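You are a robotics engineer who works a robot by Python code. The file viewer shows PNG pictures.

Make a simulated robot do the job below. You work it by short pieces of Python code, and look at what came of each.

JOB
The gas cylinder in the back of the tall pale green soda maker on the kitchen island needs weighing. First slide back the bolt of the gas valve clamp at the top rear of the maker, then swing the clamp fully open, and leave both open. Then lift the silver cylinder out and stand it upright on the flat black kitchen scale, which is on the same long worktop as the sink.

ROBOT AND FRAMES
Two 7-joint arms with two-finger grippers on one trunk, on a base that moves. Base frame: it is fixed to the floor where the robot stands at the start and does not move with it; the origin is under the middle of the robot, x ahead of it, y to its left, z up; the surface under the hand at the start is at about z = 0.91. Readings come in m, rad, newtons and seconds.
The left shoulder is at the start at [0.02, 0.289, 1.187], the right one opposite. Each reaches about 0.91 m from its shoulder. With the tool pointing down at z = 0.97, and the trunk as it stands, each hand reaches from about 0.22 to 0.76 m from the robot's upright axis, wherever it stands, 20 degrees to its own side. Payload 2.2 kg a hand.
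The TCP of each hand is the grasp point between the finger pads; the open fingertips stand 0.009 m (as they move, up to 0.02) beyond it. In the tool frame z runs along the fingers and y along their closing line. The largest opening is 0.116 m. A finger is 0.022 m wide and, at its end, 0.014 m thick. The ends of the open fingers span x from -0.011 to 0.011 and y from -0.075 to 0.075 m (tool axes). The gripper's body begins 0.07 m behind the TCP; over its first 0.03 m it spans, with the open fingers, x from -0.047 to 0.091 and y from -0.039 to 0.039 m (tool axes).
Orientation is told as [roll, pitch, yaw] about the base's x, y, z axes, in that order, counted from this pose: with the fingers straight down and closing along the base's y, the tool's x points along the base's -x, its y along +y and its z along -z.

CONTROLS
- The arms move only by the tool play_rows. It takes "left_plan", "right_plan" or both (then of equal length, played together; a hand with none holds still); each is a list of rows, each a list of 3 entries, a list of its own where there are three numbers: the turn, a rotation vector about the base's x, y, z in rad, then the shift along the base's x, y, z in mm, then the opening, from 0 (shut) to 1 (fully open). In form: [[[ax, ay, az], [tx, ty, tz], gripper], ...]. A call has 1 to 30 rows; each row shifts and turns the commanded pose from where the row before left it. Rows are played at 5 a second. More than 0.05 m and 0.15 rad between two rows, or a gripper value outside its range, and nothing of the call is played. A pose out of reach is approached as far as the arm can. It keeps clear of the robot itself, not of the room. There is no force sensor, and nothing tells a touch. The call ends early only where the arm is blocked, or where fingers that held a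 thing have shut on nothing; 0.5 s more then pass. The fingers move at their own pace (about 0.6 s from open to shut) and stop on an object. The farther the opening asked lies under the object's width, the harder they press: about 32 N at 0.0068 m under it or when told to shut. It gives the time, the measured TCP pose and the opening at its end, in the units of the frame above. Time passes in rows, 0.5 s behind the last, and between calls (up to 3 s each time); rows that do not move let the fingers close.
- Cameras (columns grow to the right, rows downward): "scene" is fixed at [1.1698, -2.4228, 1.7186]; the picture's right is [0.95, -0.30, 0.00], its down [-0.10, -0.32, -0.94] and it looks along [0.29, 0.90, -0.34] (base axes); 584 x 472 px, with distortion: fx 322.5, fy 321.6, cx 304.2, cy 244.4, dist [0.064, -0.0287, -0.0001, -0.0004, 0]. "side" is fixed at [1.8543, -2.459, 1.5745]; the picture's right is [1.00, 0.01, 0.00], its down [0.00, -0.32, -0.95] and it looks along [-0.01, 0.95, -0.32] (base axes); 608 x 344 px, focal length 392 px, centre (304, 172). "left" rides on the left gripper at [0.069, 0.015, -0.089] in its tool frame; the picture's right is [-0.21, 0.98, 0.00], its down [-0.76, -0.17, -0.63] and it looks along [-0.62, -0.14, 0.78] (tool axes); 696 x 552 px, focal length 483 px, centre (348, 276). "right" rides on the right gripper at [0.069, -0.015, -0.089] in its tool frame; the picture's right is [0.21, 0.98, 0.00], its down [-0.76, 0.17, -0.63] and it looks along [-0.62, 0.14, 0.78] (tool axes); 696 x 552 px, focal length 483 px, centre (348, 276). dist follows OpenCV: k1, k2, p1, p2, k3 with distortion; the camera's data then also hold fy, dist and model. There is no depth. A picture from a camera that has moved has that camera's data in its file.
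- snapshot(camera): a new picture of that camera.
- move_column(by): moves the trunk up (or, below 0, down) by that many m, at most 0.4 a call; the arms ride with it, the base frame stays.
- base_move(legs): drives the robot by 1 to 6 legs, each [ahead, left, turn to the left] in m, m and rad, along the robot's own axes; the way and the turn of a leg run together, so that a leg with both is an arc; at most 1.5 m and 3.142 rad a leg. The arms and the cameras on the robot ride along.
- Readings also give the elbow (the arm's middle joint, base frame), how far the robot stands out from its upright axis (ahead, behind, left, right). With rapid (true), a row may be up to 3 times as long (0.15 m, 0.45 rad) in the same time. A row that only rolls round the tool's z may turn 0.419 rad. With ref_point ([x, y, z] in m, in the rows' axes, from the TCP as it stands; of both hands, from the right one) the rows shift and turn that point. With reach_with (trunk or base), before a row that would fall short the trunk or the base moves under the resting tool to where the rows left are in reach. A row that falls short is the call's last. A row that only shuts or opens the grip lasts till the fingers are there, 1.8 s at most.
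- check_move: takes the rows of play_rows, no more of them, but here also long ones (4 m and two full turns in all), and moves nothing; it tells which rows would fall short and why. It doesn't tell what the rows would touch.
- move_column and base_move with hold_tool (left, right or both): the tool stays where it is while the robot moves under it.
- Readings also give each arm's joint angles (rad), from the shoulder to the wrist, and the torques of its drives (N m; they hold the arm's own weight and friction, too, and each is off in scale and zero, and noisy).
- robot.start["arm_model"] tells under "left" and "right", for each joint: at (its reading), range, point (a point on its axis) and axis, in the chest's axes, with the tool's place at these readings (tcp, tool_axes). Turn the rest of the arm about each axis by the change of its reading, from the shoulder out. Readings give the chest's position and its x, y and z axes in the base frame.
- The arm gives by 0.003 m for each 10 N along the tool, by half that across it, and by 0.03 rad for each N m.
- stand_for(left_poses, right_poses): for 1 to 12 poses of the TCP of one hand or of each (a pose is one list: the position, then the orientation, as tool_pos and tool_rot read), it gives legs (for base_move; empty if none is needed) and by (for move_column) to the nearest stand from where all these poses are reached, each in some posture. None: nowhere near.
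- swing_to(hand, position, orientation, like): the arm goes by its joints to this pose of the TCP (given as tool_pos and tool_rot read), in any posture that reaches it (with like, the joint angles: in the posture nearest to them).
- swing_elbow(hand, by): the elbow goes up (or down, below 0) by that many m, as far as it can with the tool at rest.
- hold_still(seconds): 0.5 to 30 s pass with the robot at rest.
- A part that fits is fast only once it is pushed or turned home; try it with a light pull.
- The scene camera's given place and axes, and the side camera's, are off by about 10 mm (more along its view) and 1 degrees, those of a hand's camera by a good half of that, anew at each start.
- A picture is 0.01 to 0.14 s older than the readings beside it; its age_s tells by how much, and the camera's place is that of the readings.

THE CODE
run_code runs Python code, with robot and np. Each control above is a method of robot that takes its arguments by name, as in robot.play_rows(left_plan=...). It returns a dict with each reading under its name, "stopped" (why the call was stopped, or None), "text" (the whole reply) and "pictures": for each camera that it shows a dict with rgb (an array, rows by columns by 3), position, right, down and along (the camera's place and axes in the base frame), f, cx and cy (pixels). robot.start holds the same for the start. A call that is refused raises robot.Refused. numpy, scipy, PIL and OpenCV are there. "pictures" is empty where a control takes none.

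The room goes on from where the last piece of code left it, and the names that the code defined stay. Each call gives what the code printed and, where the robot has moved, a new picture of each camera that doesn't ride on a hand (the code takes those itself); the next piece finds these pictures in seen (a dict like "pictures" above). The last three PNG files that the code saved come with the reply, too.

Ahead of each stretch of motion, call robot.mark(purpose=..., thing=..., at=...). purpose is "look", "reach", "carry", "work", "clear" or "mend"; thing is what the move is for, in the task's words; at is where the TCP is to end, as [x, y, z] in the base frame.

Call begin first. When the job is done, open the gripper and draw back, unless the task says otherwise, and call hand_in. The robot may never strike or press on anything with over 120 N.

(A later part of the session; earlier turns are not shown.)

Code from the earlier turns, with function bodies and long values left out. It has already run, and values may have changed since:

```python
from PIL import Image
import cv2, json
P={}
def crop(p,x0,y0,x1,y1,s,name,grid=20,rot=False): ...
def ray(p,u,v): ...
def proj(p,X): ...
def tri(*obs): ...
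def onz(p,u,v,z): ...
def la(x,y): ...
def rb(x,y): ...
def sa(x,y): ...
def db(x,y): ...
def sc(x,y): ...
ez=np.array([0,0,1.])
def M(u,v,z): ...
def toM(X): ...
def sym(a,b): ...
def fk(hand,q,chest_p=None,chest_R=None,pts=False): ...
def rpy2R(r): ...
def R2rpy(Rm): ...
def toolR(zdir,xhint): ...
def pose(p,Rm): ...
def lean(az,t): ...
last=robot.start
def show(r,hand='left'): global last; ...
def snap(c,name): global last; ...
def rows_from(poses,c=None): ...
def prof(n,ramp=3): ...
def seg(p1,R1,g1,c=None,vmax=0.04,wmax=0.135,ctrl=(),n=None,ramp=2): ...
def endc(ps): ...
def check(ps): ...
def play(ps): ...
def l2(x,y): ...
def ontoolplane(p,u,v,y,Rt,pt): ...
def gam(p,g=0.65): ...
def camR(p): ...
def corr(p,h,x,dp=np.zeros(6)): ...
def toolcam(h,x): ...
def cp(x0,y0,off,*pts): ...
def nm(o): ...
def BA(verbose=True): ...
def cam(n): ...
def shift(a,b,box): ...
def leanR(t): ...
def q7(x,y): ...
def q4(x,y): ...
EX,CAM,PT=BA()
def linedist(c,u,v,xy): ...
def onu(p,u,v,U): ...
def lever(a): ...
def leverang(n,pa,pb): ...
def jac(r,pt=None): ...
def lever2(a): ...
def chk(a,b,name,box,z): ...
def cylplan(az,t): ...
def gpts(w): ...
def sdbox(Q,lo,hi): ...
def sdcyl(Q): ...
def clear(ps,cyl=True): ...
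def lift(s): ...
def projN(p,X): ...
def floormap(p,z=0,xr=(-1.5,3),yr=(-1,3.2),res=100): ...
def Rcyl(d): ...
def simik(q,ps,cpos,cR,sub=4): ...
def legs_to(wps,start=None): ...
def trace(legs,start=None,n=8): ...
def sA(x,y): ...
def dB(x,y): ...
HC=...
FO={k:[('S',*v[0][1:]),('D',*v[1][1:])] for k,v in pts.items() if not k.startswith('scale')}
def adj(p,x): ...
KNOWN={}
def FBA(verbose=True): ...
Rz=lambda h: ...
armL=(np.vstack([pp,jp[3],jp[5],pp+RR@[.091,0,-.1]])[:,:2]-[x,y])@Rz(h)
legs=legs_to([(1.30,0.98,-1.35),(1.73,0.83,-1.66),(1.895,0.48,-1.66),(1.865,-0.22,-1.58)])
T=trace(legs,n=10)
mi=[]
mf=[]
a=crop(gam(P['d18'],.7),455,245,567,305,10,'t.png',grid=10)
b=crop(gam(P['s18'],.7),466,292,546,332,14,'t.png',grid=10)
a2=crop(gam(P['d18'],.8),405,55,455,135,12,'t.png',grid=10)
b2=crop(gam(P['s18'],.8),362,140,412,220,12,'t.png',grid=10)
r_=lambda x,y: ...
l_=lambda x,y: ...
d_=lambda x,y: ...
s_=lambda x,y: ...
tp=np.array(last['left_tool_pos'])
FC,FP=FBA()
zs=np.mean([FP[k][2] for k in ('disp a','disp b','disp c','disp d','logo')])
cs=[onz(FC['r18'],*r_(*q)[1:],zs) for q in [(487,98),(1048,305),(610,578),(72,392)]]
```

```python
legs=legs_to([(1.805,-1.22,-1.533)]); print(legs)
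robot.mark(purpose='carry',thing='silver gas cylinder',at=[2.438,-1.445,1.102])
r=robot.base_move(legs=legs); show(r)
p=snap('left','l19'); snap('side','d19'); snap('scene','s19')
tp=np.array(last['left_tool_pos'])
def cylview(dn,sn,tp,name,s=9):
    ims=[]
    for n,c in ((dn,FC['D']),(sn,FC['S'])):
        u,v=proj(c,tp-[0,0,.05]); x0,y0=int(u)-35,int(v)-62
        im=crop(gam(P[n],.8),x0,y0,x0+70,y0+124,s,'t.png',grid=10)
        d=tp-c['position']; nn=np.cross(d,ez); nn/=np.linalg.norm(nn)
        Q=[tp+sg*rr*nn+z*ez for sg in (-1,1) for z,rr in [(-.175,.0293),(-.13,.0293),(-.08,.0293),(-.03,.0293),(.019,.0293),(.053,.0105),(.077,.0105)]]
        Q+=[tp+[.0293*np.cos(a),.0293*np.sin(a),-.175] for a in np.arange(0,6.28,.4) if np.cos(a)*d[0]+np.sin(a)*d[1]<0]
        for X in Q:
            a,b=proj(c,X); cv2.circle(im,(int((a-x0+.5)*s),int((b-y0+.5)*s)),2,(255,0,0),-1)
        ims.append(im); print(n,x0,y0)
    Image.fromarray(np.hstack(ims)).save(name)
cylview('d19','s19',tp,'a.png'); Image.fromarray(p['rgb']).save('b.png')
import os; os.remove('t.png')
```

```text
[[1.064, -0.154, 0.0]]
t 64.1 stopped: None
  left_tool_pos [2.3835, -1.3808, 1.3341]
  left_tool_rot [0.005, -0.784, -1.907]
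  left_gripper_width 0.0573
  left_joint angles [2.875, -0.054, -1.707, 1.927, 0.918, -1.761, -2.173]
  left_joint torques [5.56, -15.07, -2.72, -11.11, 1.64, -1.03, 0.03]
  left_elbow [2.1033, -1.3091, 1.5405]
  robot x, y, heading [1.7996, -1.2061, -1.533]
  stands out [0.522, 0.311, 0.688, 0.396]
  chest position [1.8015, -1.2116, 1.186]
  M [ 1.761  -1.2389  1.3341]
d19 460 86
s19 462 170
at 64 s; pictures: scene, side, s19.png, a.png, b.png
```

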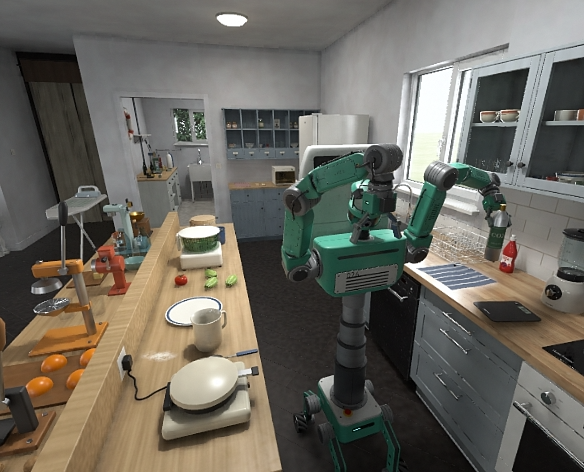

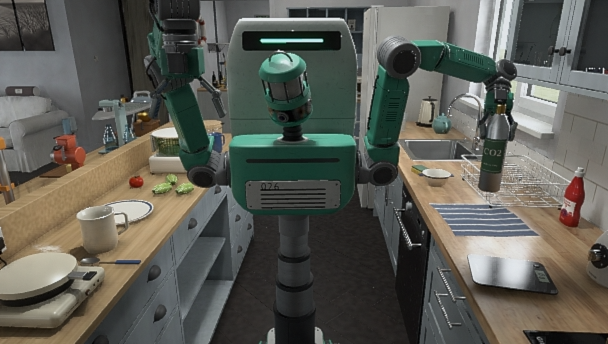

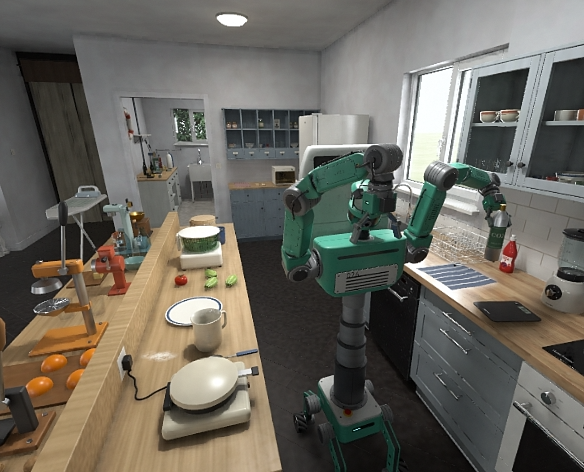

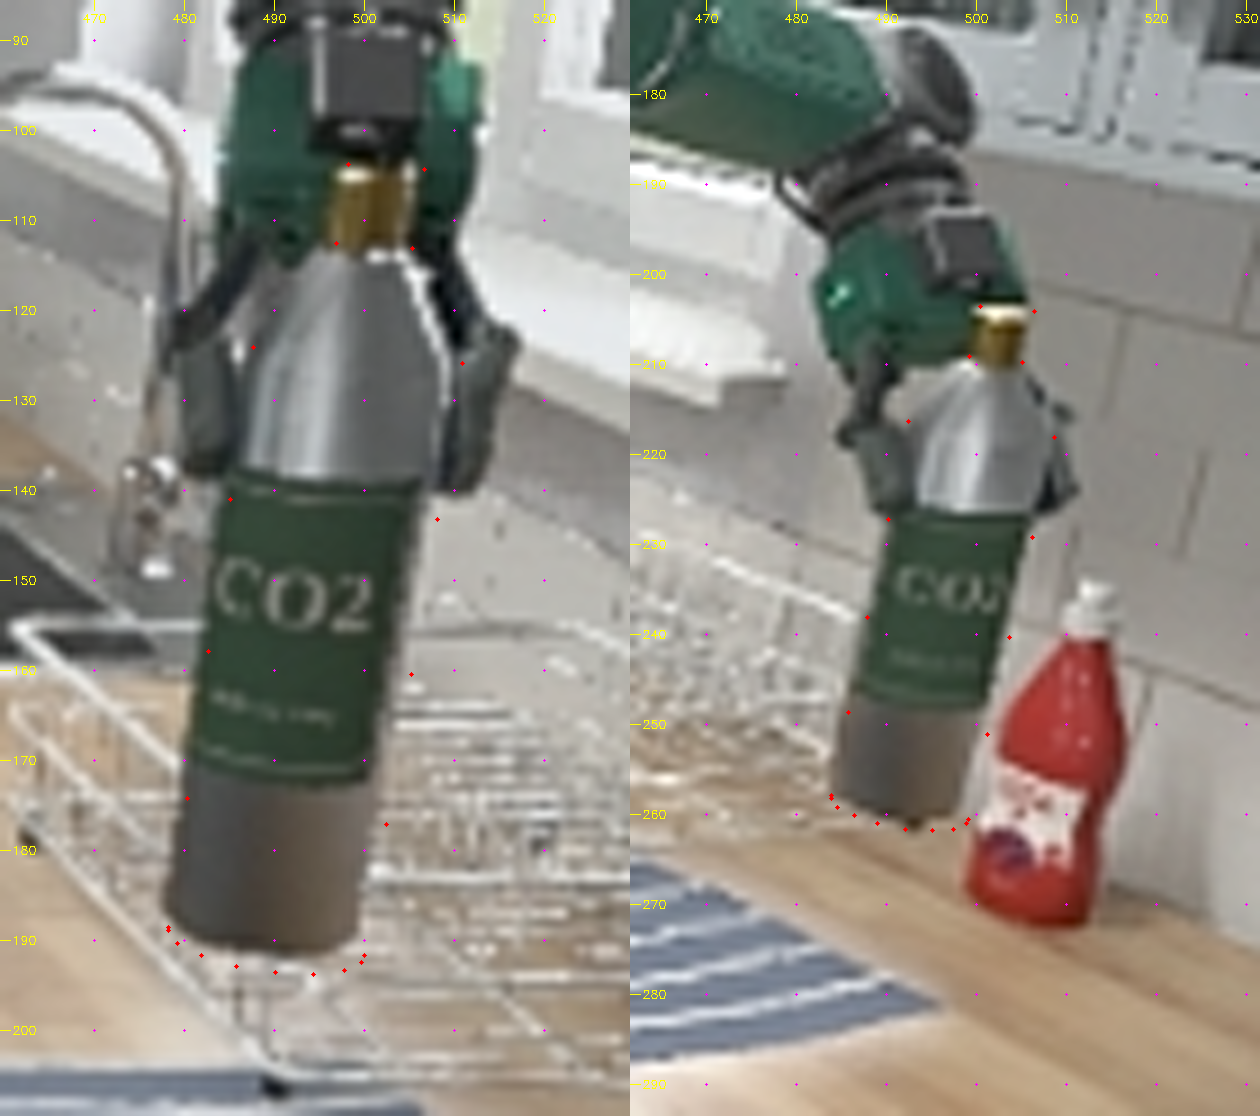

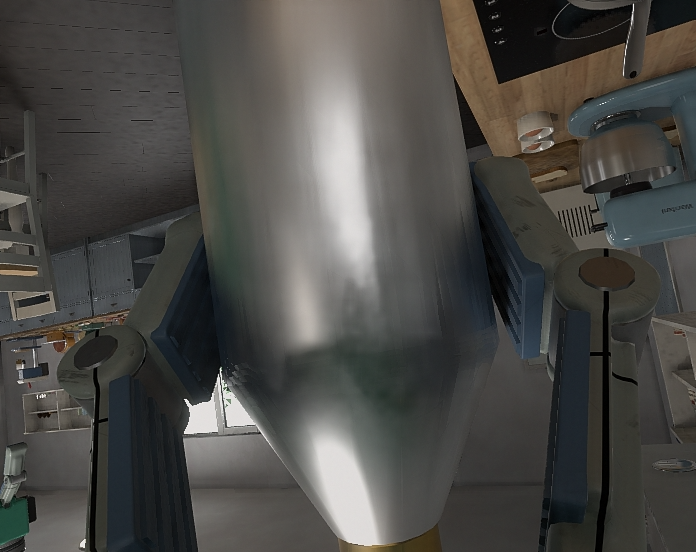

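```python
cmd={'p':np.array(last['left_tool_pos']),'R':rpy2R(last['left_tool_rot']),'g':0.0}
Rp=cmd['R']; hov=np.array([2.440,-1.445,1.110])
ps=seg(hov,Rp,0.0,ctrl=[hov+[0,0,.11]],vmax=.028,ramp=3)
rr=check(ps+[(hov-[0,0,.02],Rp,0),(hov-Rp[:,2]*.13+[0,0,.02],Rp,.8)])
if 'every row is in reach' in rr['text']:
    robot.mark(purpose='carry',thing='silver gas cylinder',at=[2.440,-1.445,1.097])
    r=play(ps)
    p=snap('left','l20'); snap('side','d20'); snap('scene','s20')
    cylview('d20','s20',np.array(last['left_tool_pos']),'a.png'); os.remove('t.png'); os.remove('d20.png'); os.remove('s20.png')
    print(jac(last)[:3])
```

```text
14 rows: every row is in reach
t 67.4 stopped: None
  left_tool_pos [2.442, -1.4451, 1.1114]
  left_tool_rot [0.006, -0.784, -1.91]
  left_gripper_width 0.0573
  left_joint angles [2.623, 0.321, -1.431, 2.068, 1.246, -1.417, -2.571]
  left_joint torques [10.91, -19.74, -4.94, -7.9, 1.0, -1.58, 0.01]
  left_elbow [2.2375, -1.3845, 1.4765]
  robot x, y, heading [1.7996, -1.2058, -1.533]
  stands out [0.523, 0.312, 0.749, 0.396]
  chest position [1.8031, -1.2121, 1.1853]
  M [ 1.8232 -1.2996  1.1114]
  err mm [ 2.  -0.1  1.4] rot [-0.0002 -0.0007 -0.0023]
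d20 479 168
s20 475 221
[[ 0.0036  0.043  -0.2282 -0.299   0.145   0.1554 -0.    ]
 [-0.081   0.1695 -0.3127  0.1274 -0.1381  0.0841 -0.    ]
 [ 0.2425 -0.2948 -0.0819 -0.1803  0.0837 -0.1305  0.    ]]
at 67 s; pictures: scene, side, l20.png, a.png
```

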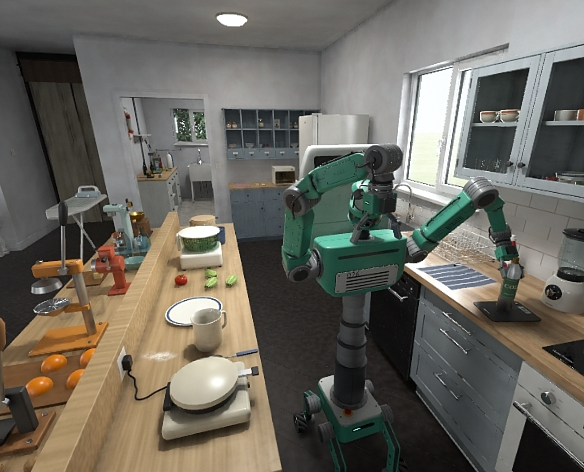

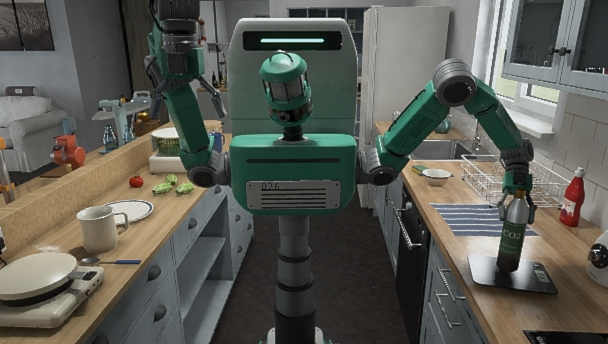

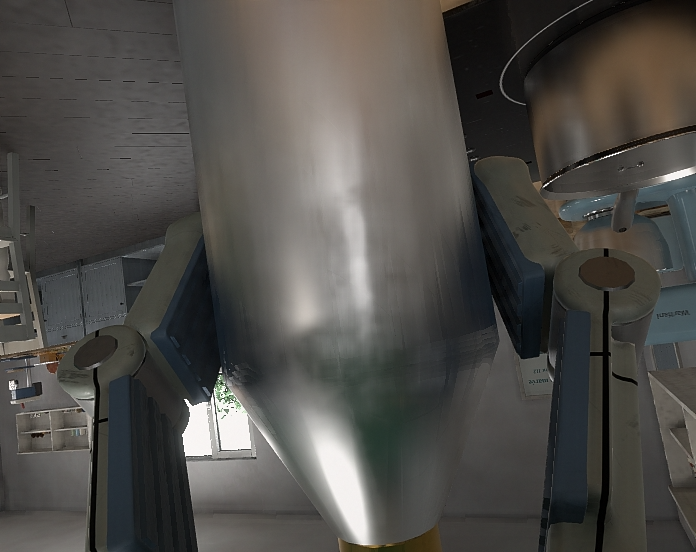

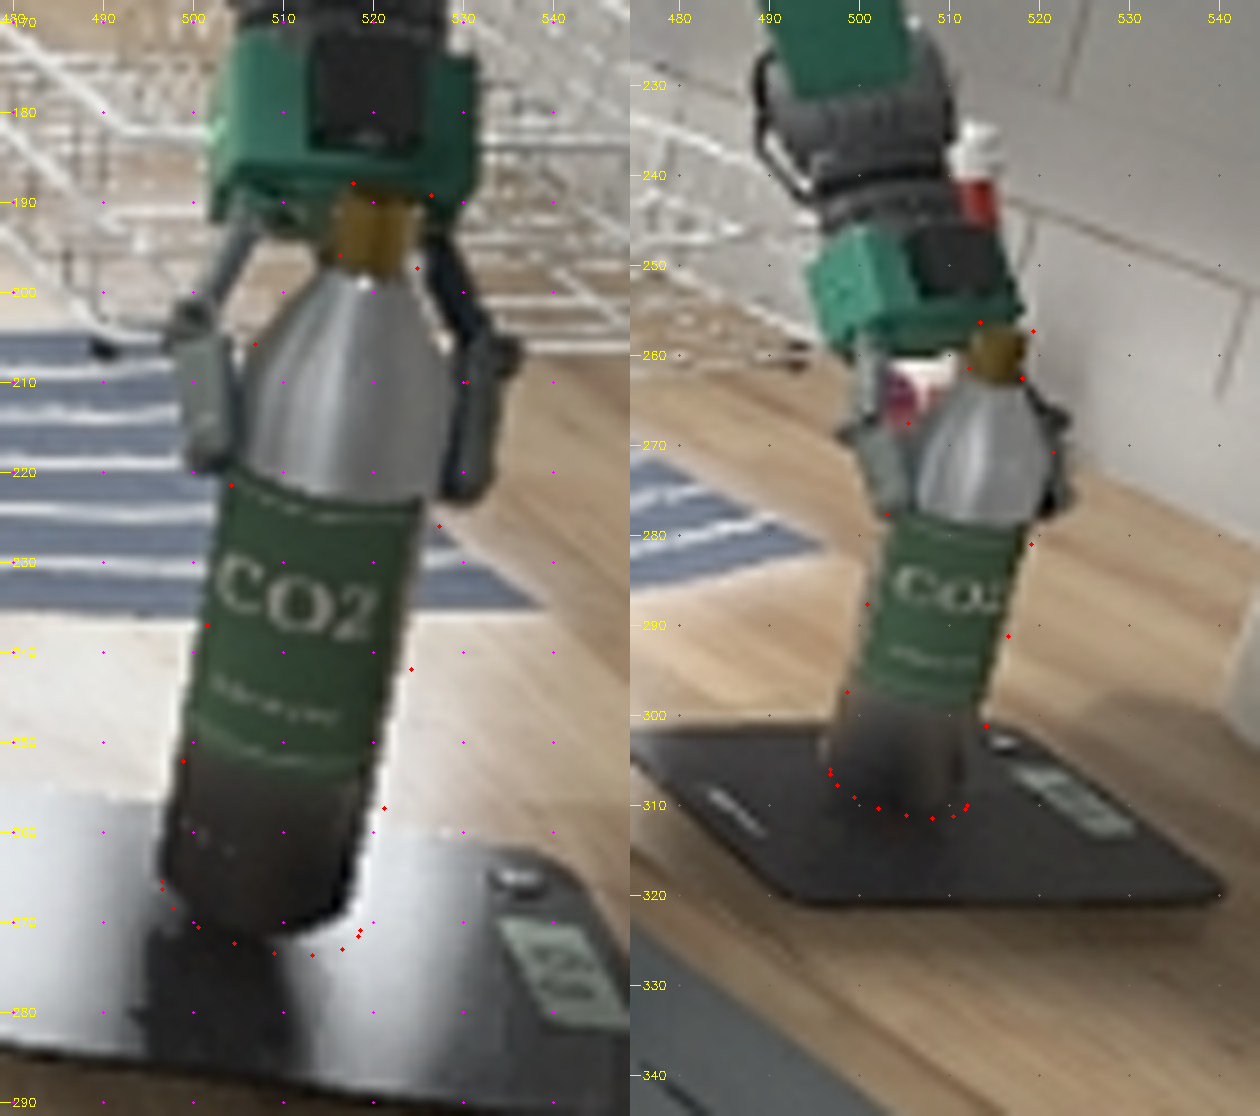

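```python
tq0=np.array(last['left_joint torques']); Jz=jac(last)[2]
robot.mark(purpose='carry',thing='silver gas cylinder',at=[2.440,-1.445,1.094])
r=play([(hov-[0,0,d],Rp,0.0) for d in (0.004,0.009,0.012,0.0145,0.0165)])
dt=np.array(r['left_joint torques'])-tq0; print(dt, dt[:6]/Jz[:6])
p=snap('left','l21'); snap('side','d21'); snap('scene','s21')
cylview('d21','s21',np.array(last['left_tool_pos']),'a.png')
for f_ in ('t','d21','s21'): os.remove(f_+'.png')
```

```text
t 68.9 stopped: None
  left_tool_pos [2.4408, -1.4437, 1.0991]
  left_tool_rot [0.017, -0.786, -1.916]
  left_gripper_width 0.0573
  left_joint angles [2.609, 0.344, -1.417, 2.077, 1.271, -1.403, -2.606]
  left_joint torques [6.63, -13.26, -2.16, -3.72, -0.4, -0.07, 0.06]
  left_elbow [2.2454, -1.3853, 1.4731]
  robot x, y, heading [1.7996, -1.2058, -1.533]
  stands out [0.523, 0.311, 0.747, 0.398]
  chest position [1.8013, -1.2105, 1.187]
  M [ 1.8219 -1.2983  1.0991]
  err mm [0.8 1.3 5.6] rot [-0.0047 -0.0073 -0.0005]
[-4.28  6.48  2.78  4.18 -1.4   1.51  0.05] [-17.6482 -21.9823 -33.9567 -23.1881 -16.7216 -11.5666]
d21 478 171
s21 473 223
at 69 s; pictures: scene, side, l21.png, a.png
```

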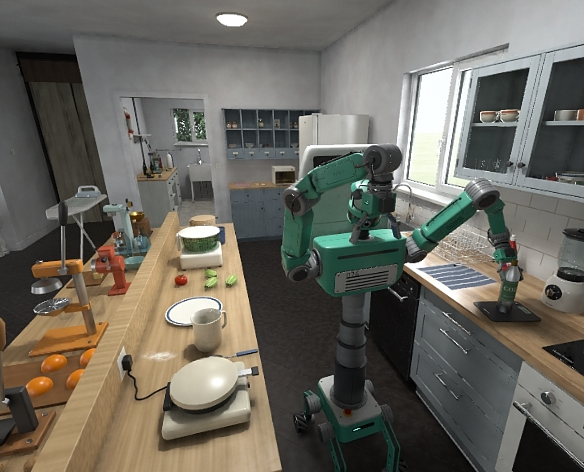

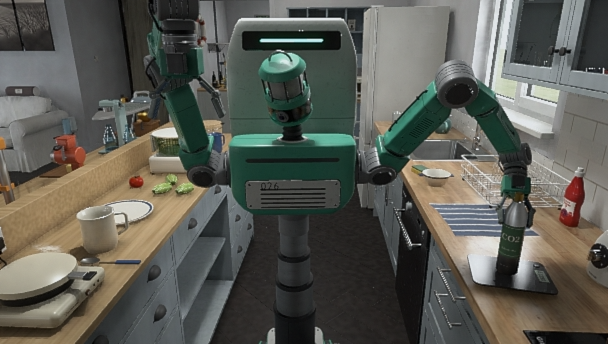

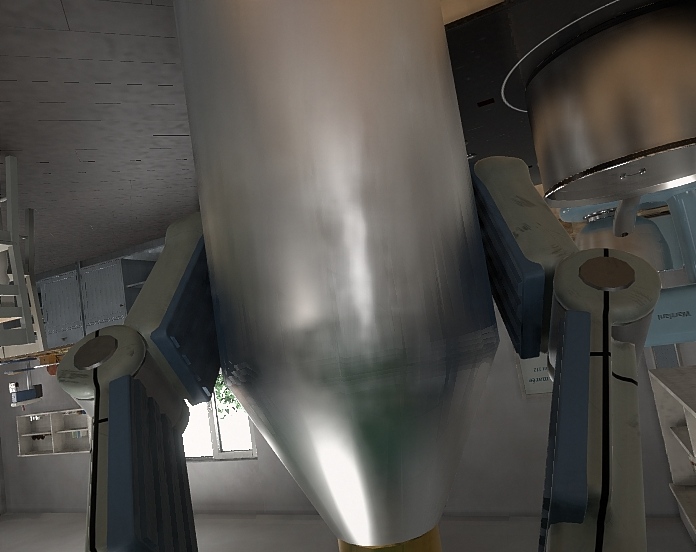

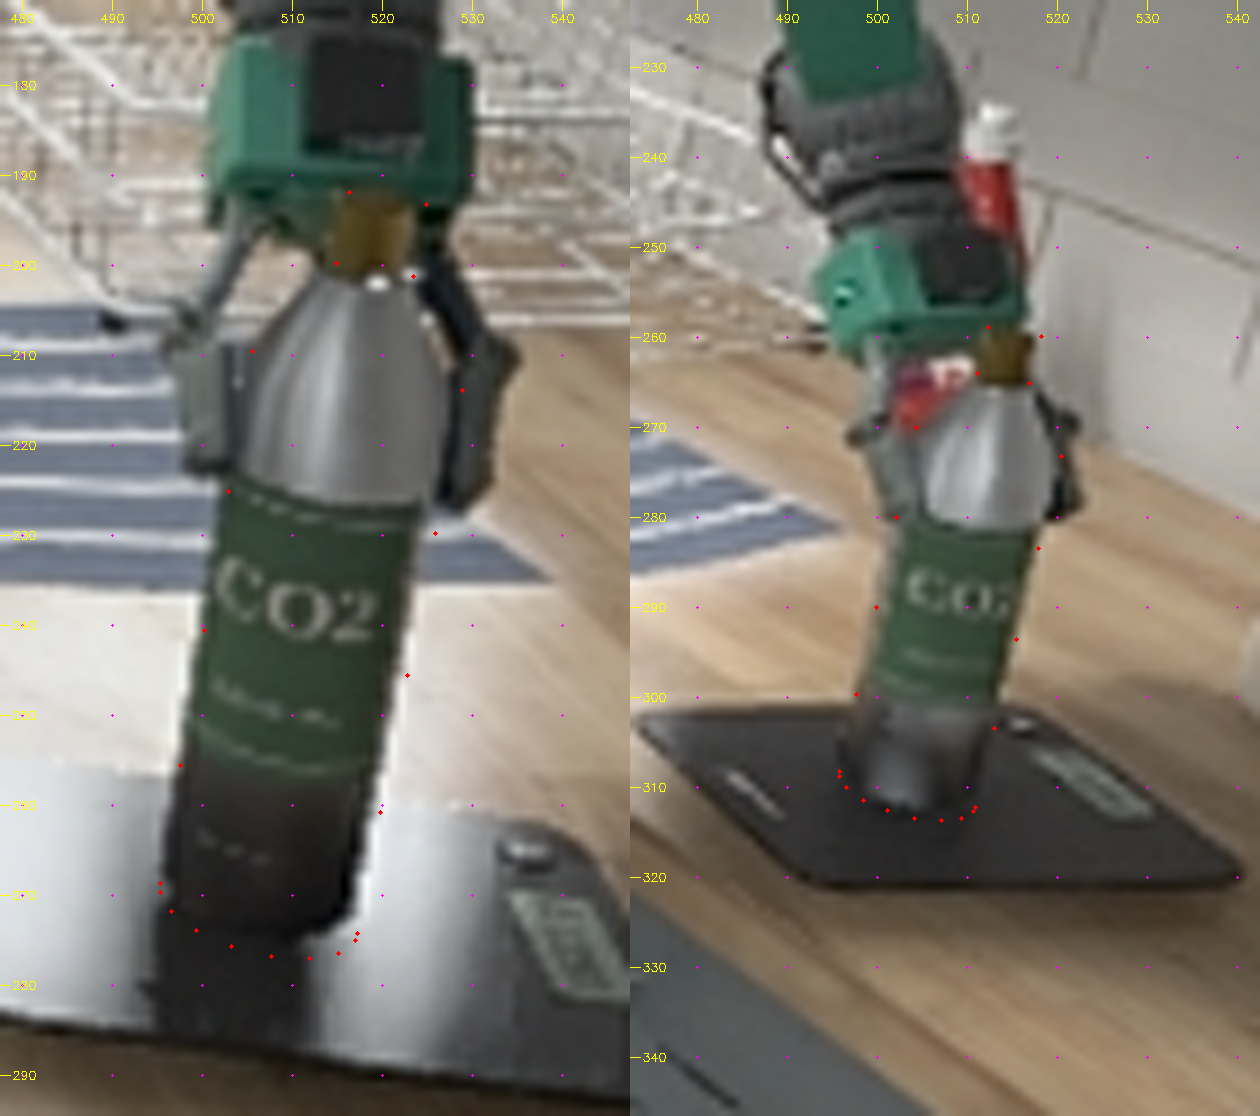

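```python
p0=cmd['p']+[0,0,0.003]; back=p0-Rp[:,2]*0.17
robot.mark(purpose='clear',thing='silver gas cylinder',at=back.tolist())
ps=[(p0,Rp,0.48),(p0,Rp,0.8)]
ps+=seg(back,Rp,0.8,c=endc(ps),vmax=.028,ramp=3)
rr=check(ps)
if 'every row is in reach' in rr['text']:
    r=play(ps)
    p=snap('left','l22'); snap('side','d22'); snap('scene','s22')
    a=crop(gam(P['d22'],.8),450,120,580,310,5,'t.png'); b=crop(gam(P['s22'],.8),445,160,575,350,5,'t.png')
    Image.fromarray(np.hstack([a,b])).save('a.png')
    a=crop(P['d22'],85,80,165,160,8,'t.png',grid=10); b=crop(P['s22'],90,185,170,265,8,'t.png',grid=10)
    a0=crop(P['d16'],85,80,165,160,8,'t.png',grid=10); b0=crop(P['s15'],90,185,170,265,8,'t.png',grid=10)
    Image.fromarray(np.vstack([np.hstack([a,b]),np.hstack([a0,b0])])).save('b.png')
    for f_ in ('t','d22','s22'): os.remove(f_+'.png')
```

```text
11 rows: every row is in reach
t 71.7 stopped: None
  left_tool_pos [2.4786, -1.333, 1.2169]
  left_tool_rot [0.002, -0.789, -1.906]
  left_gripper_width 0.0913
  left_joint angles [2.794, 0.342, -1.777, 1.85, 0.984, -1.688, -2.489]
  left_joint torques [4.6, -20.83, -4.02, -7.24, 0.46, -0.67, -0.07]
  left_elbow [2.2433, -1.3225, 1.4996]
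  robot x, y, heading [1.7996, -1.2058, -1.533]
  stands out [0.523, 0.312, 0.79, 0.396]
  chest position [1.8006, -1.2108, 1.1842]
  M [ 1.853  -1.1855  1.2169]
  err mm [-0.199  -1.5984  0.0254] rot [-0.004   0.0036 -0.0011]
at 72 s; pictures: scene, side, l22.png, a.png, b.png
```

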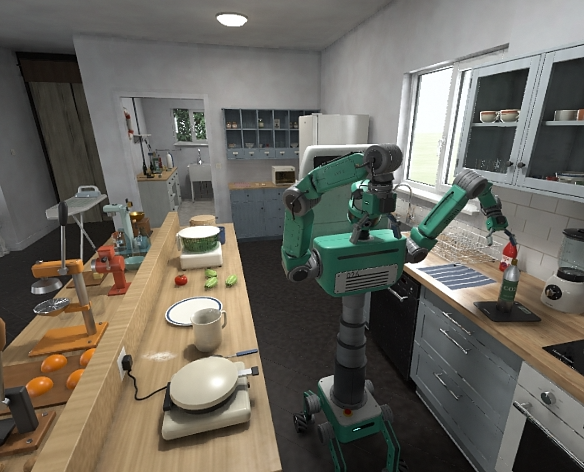

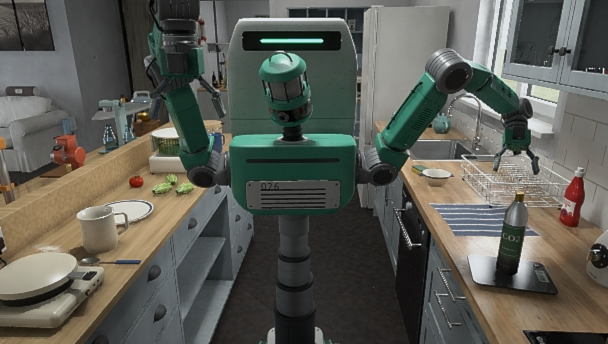

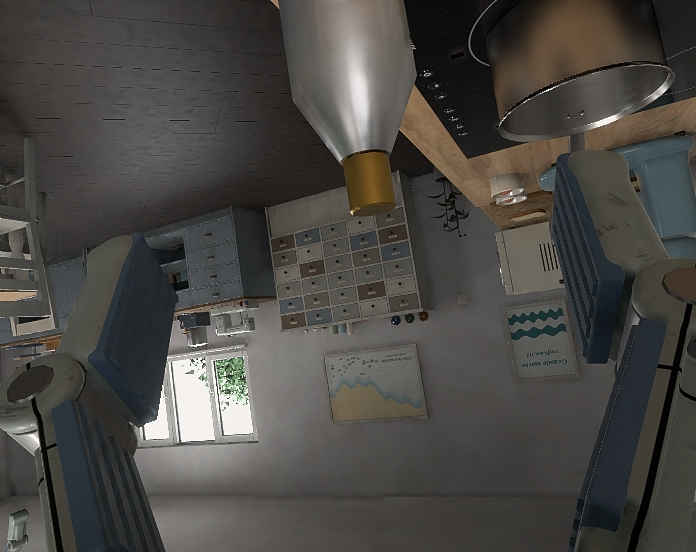

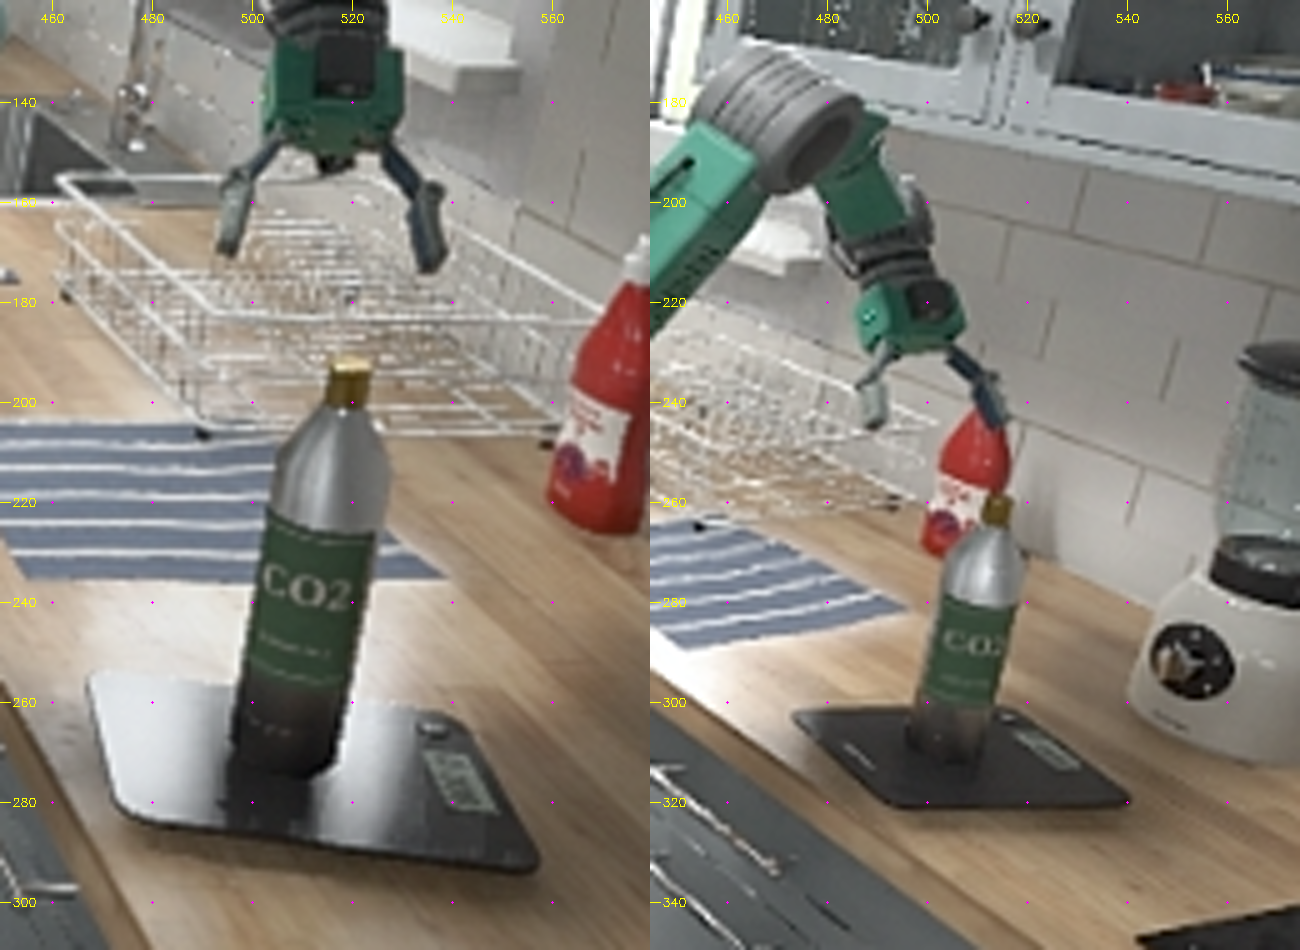

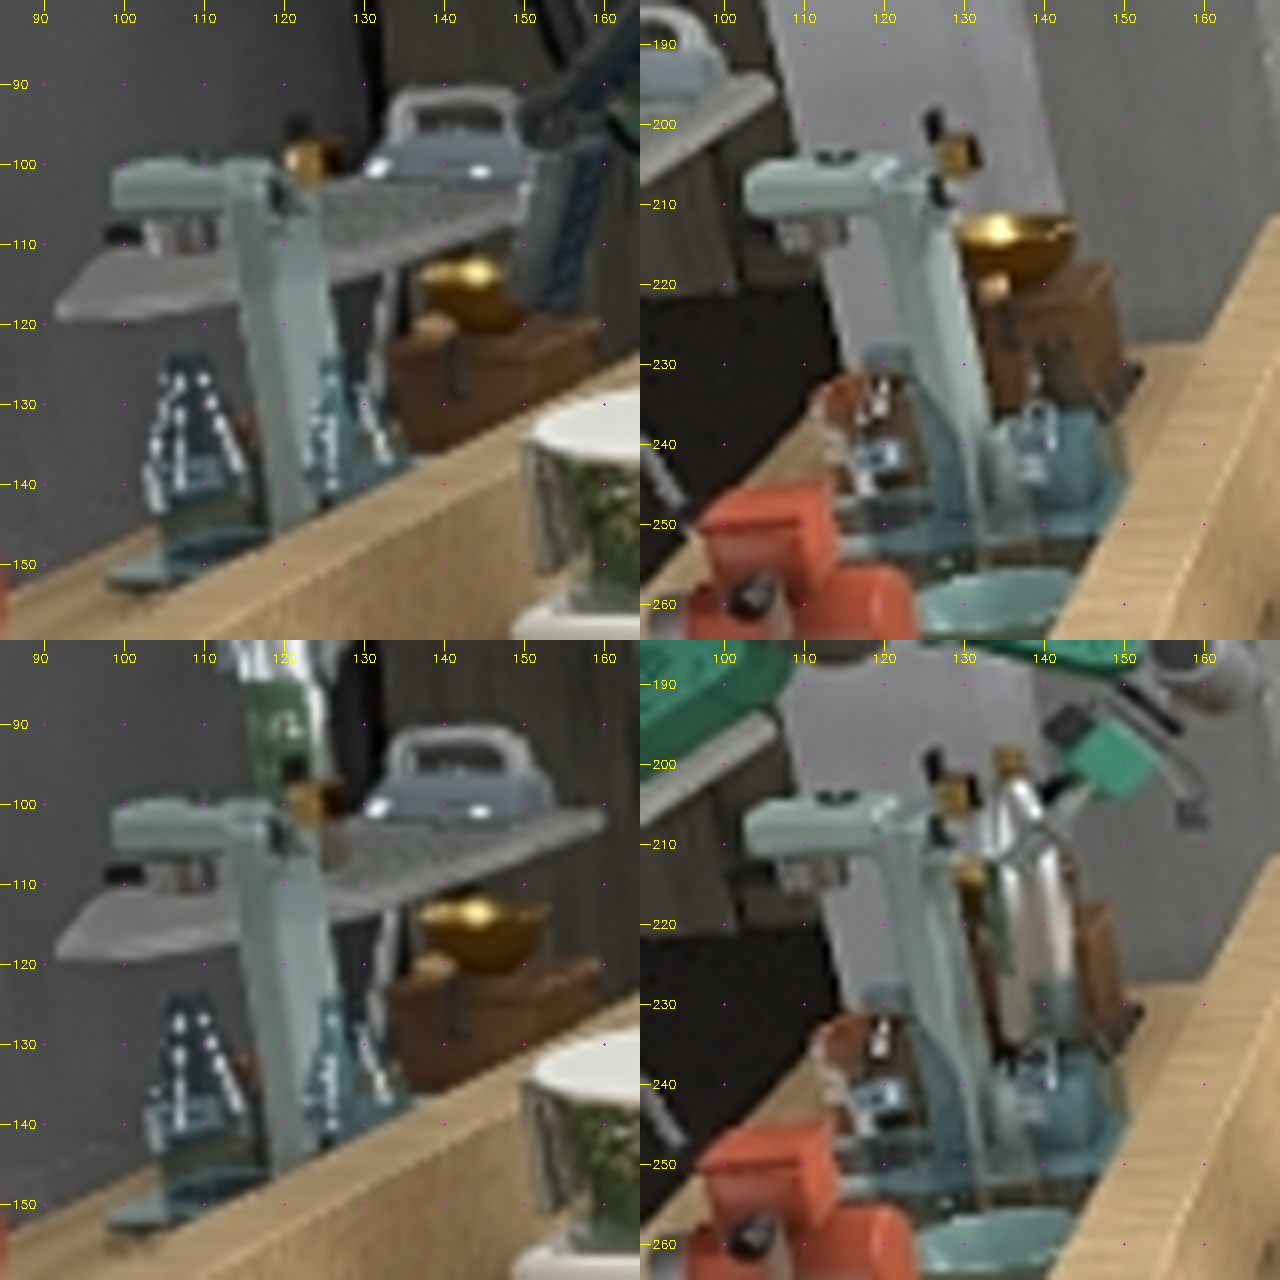

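Request:
hand_in()

```text
Handed in.
```

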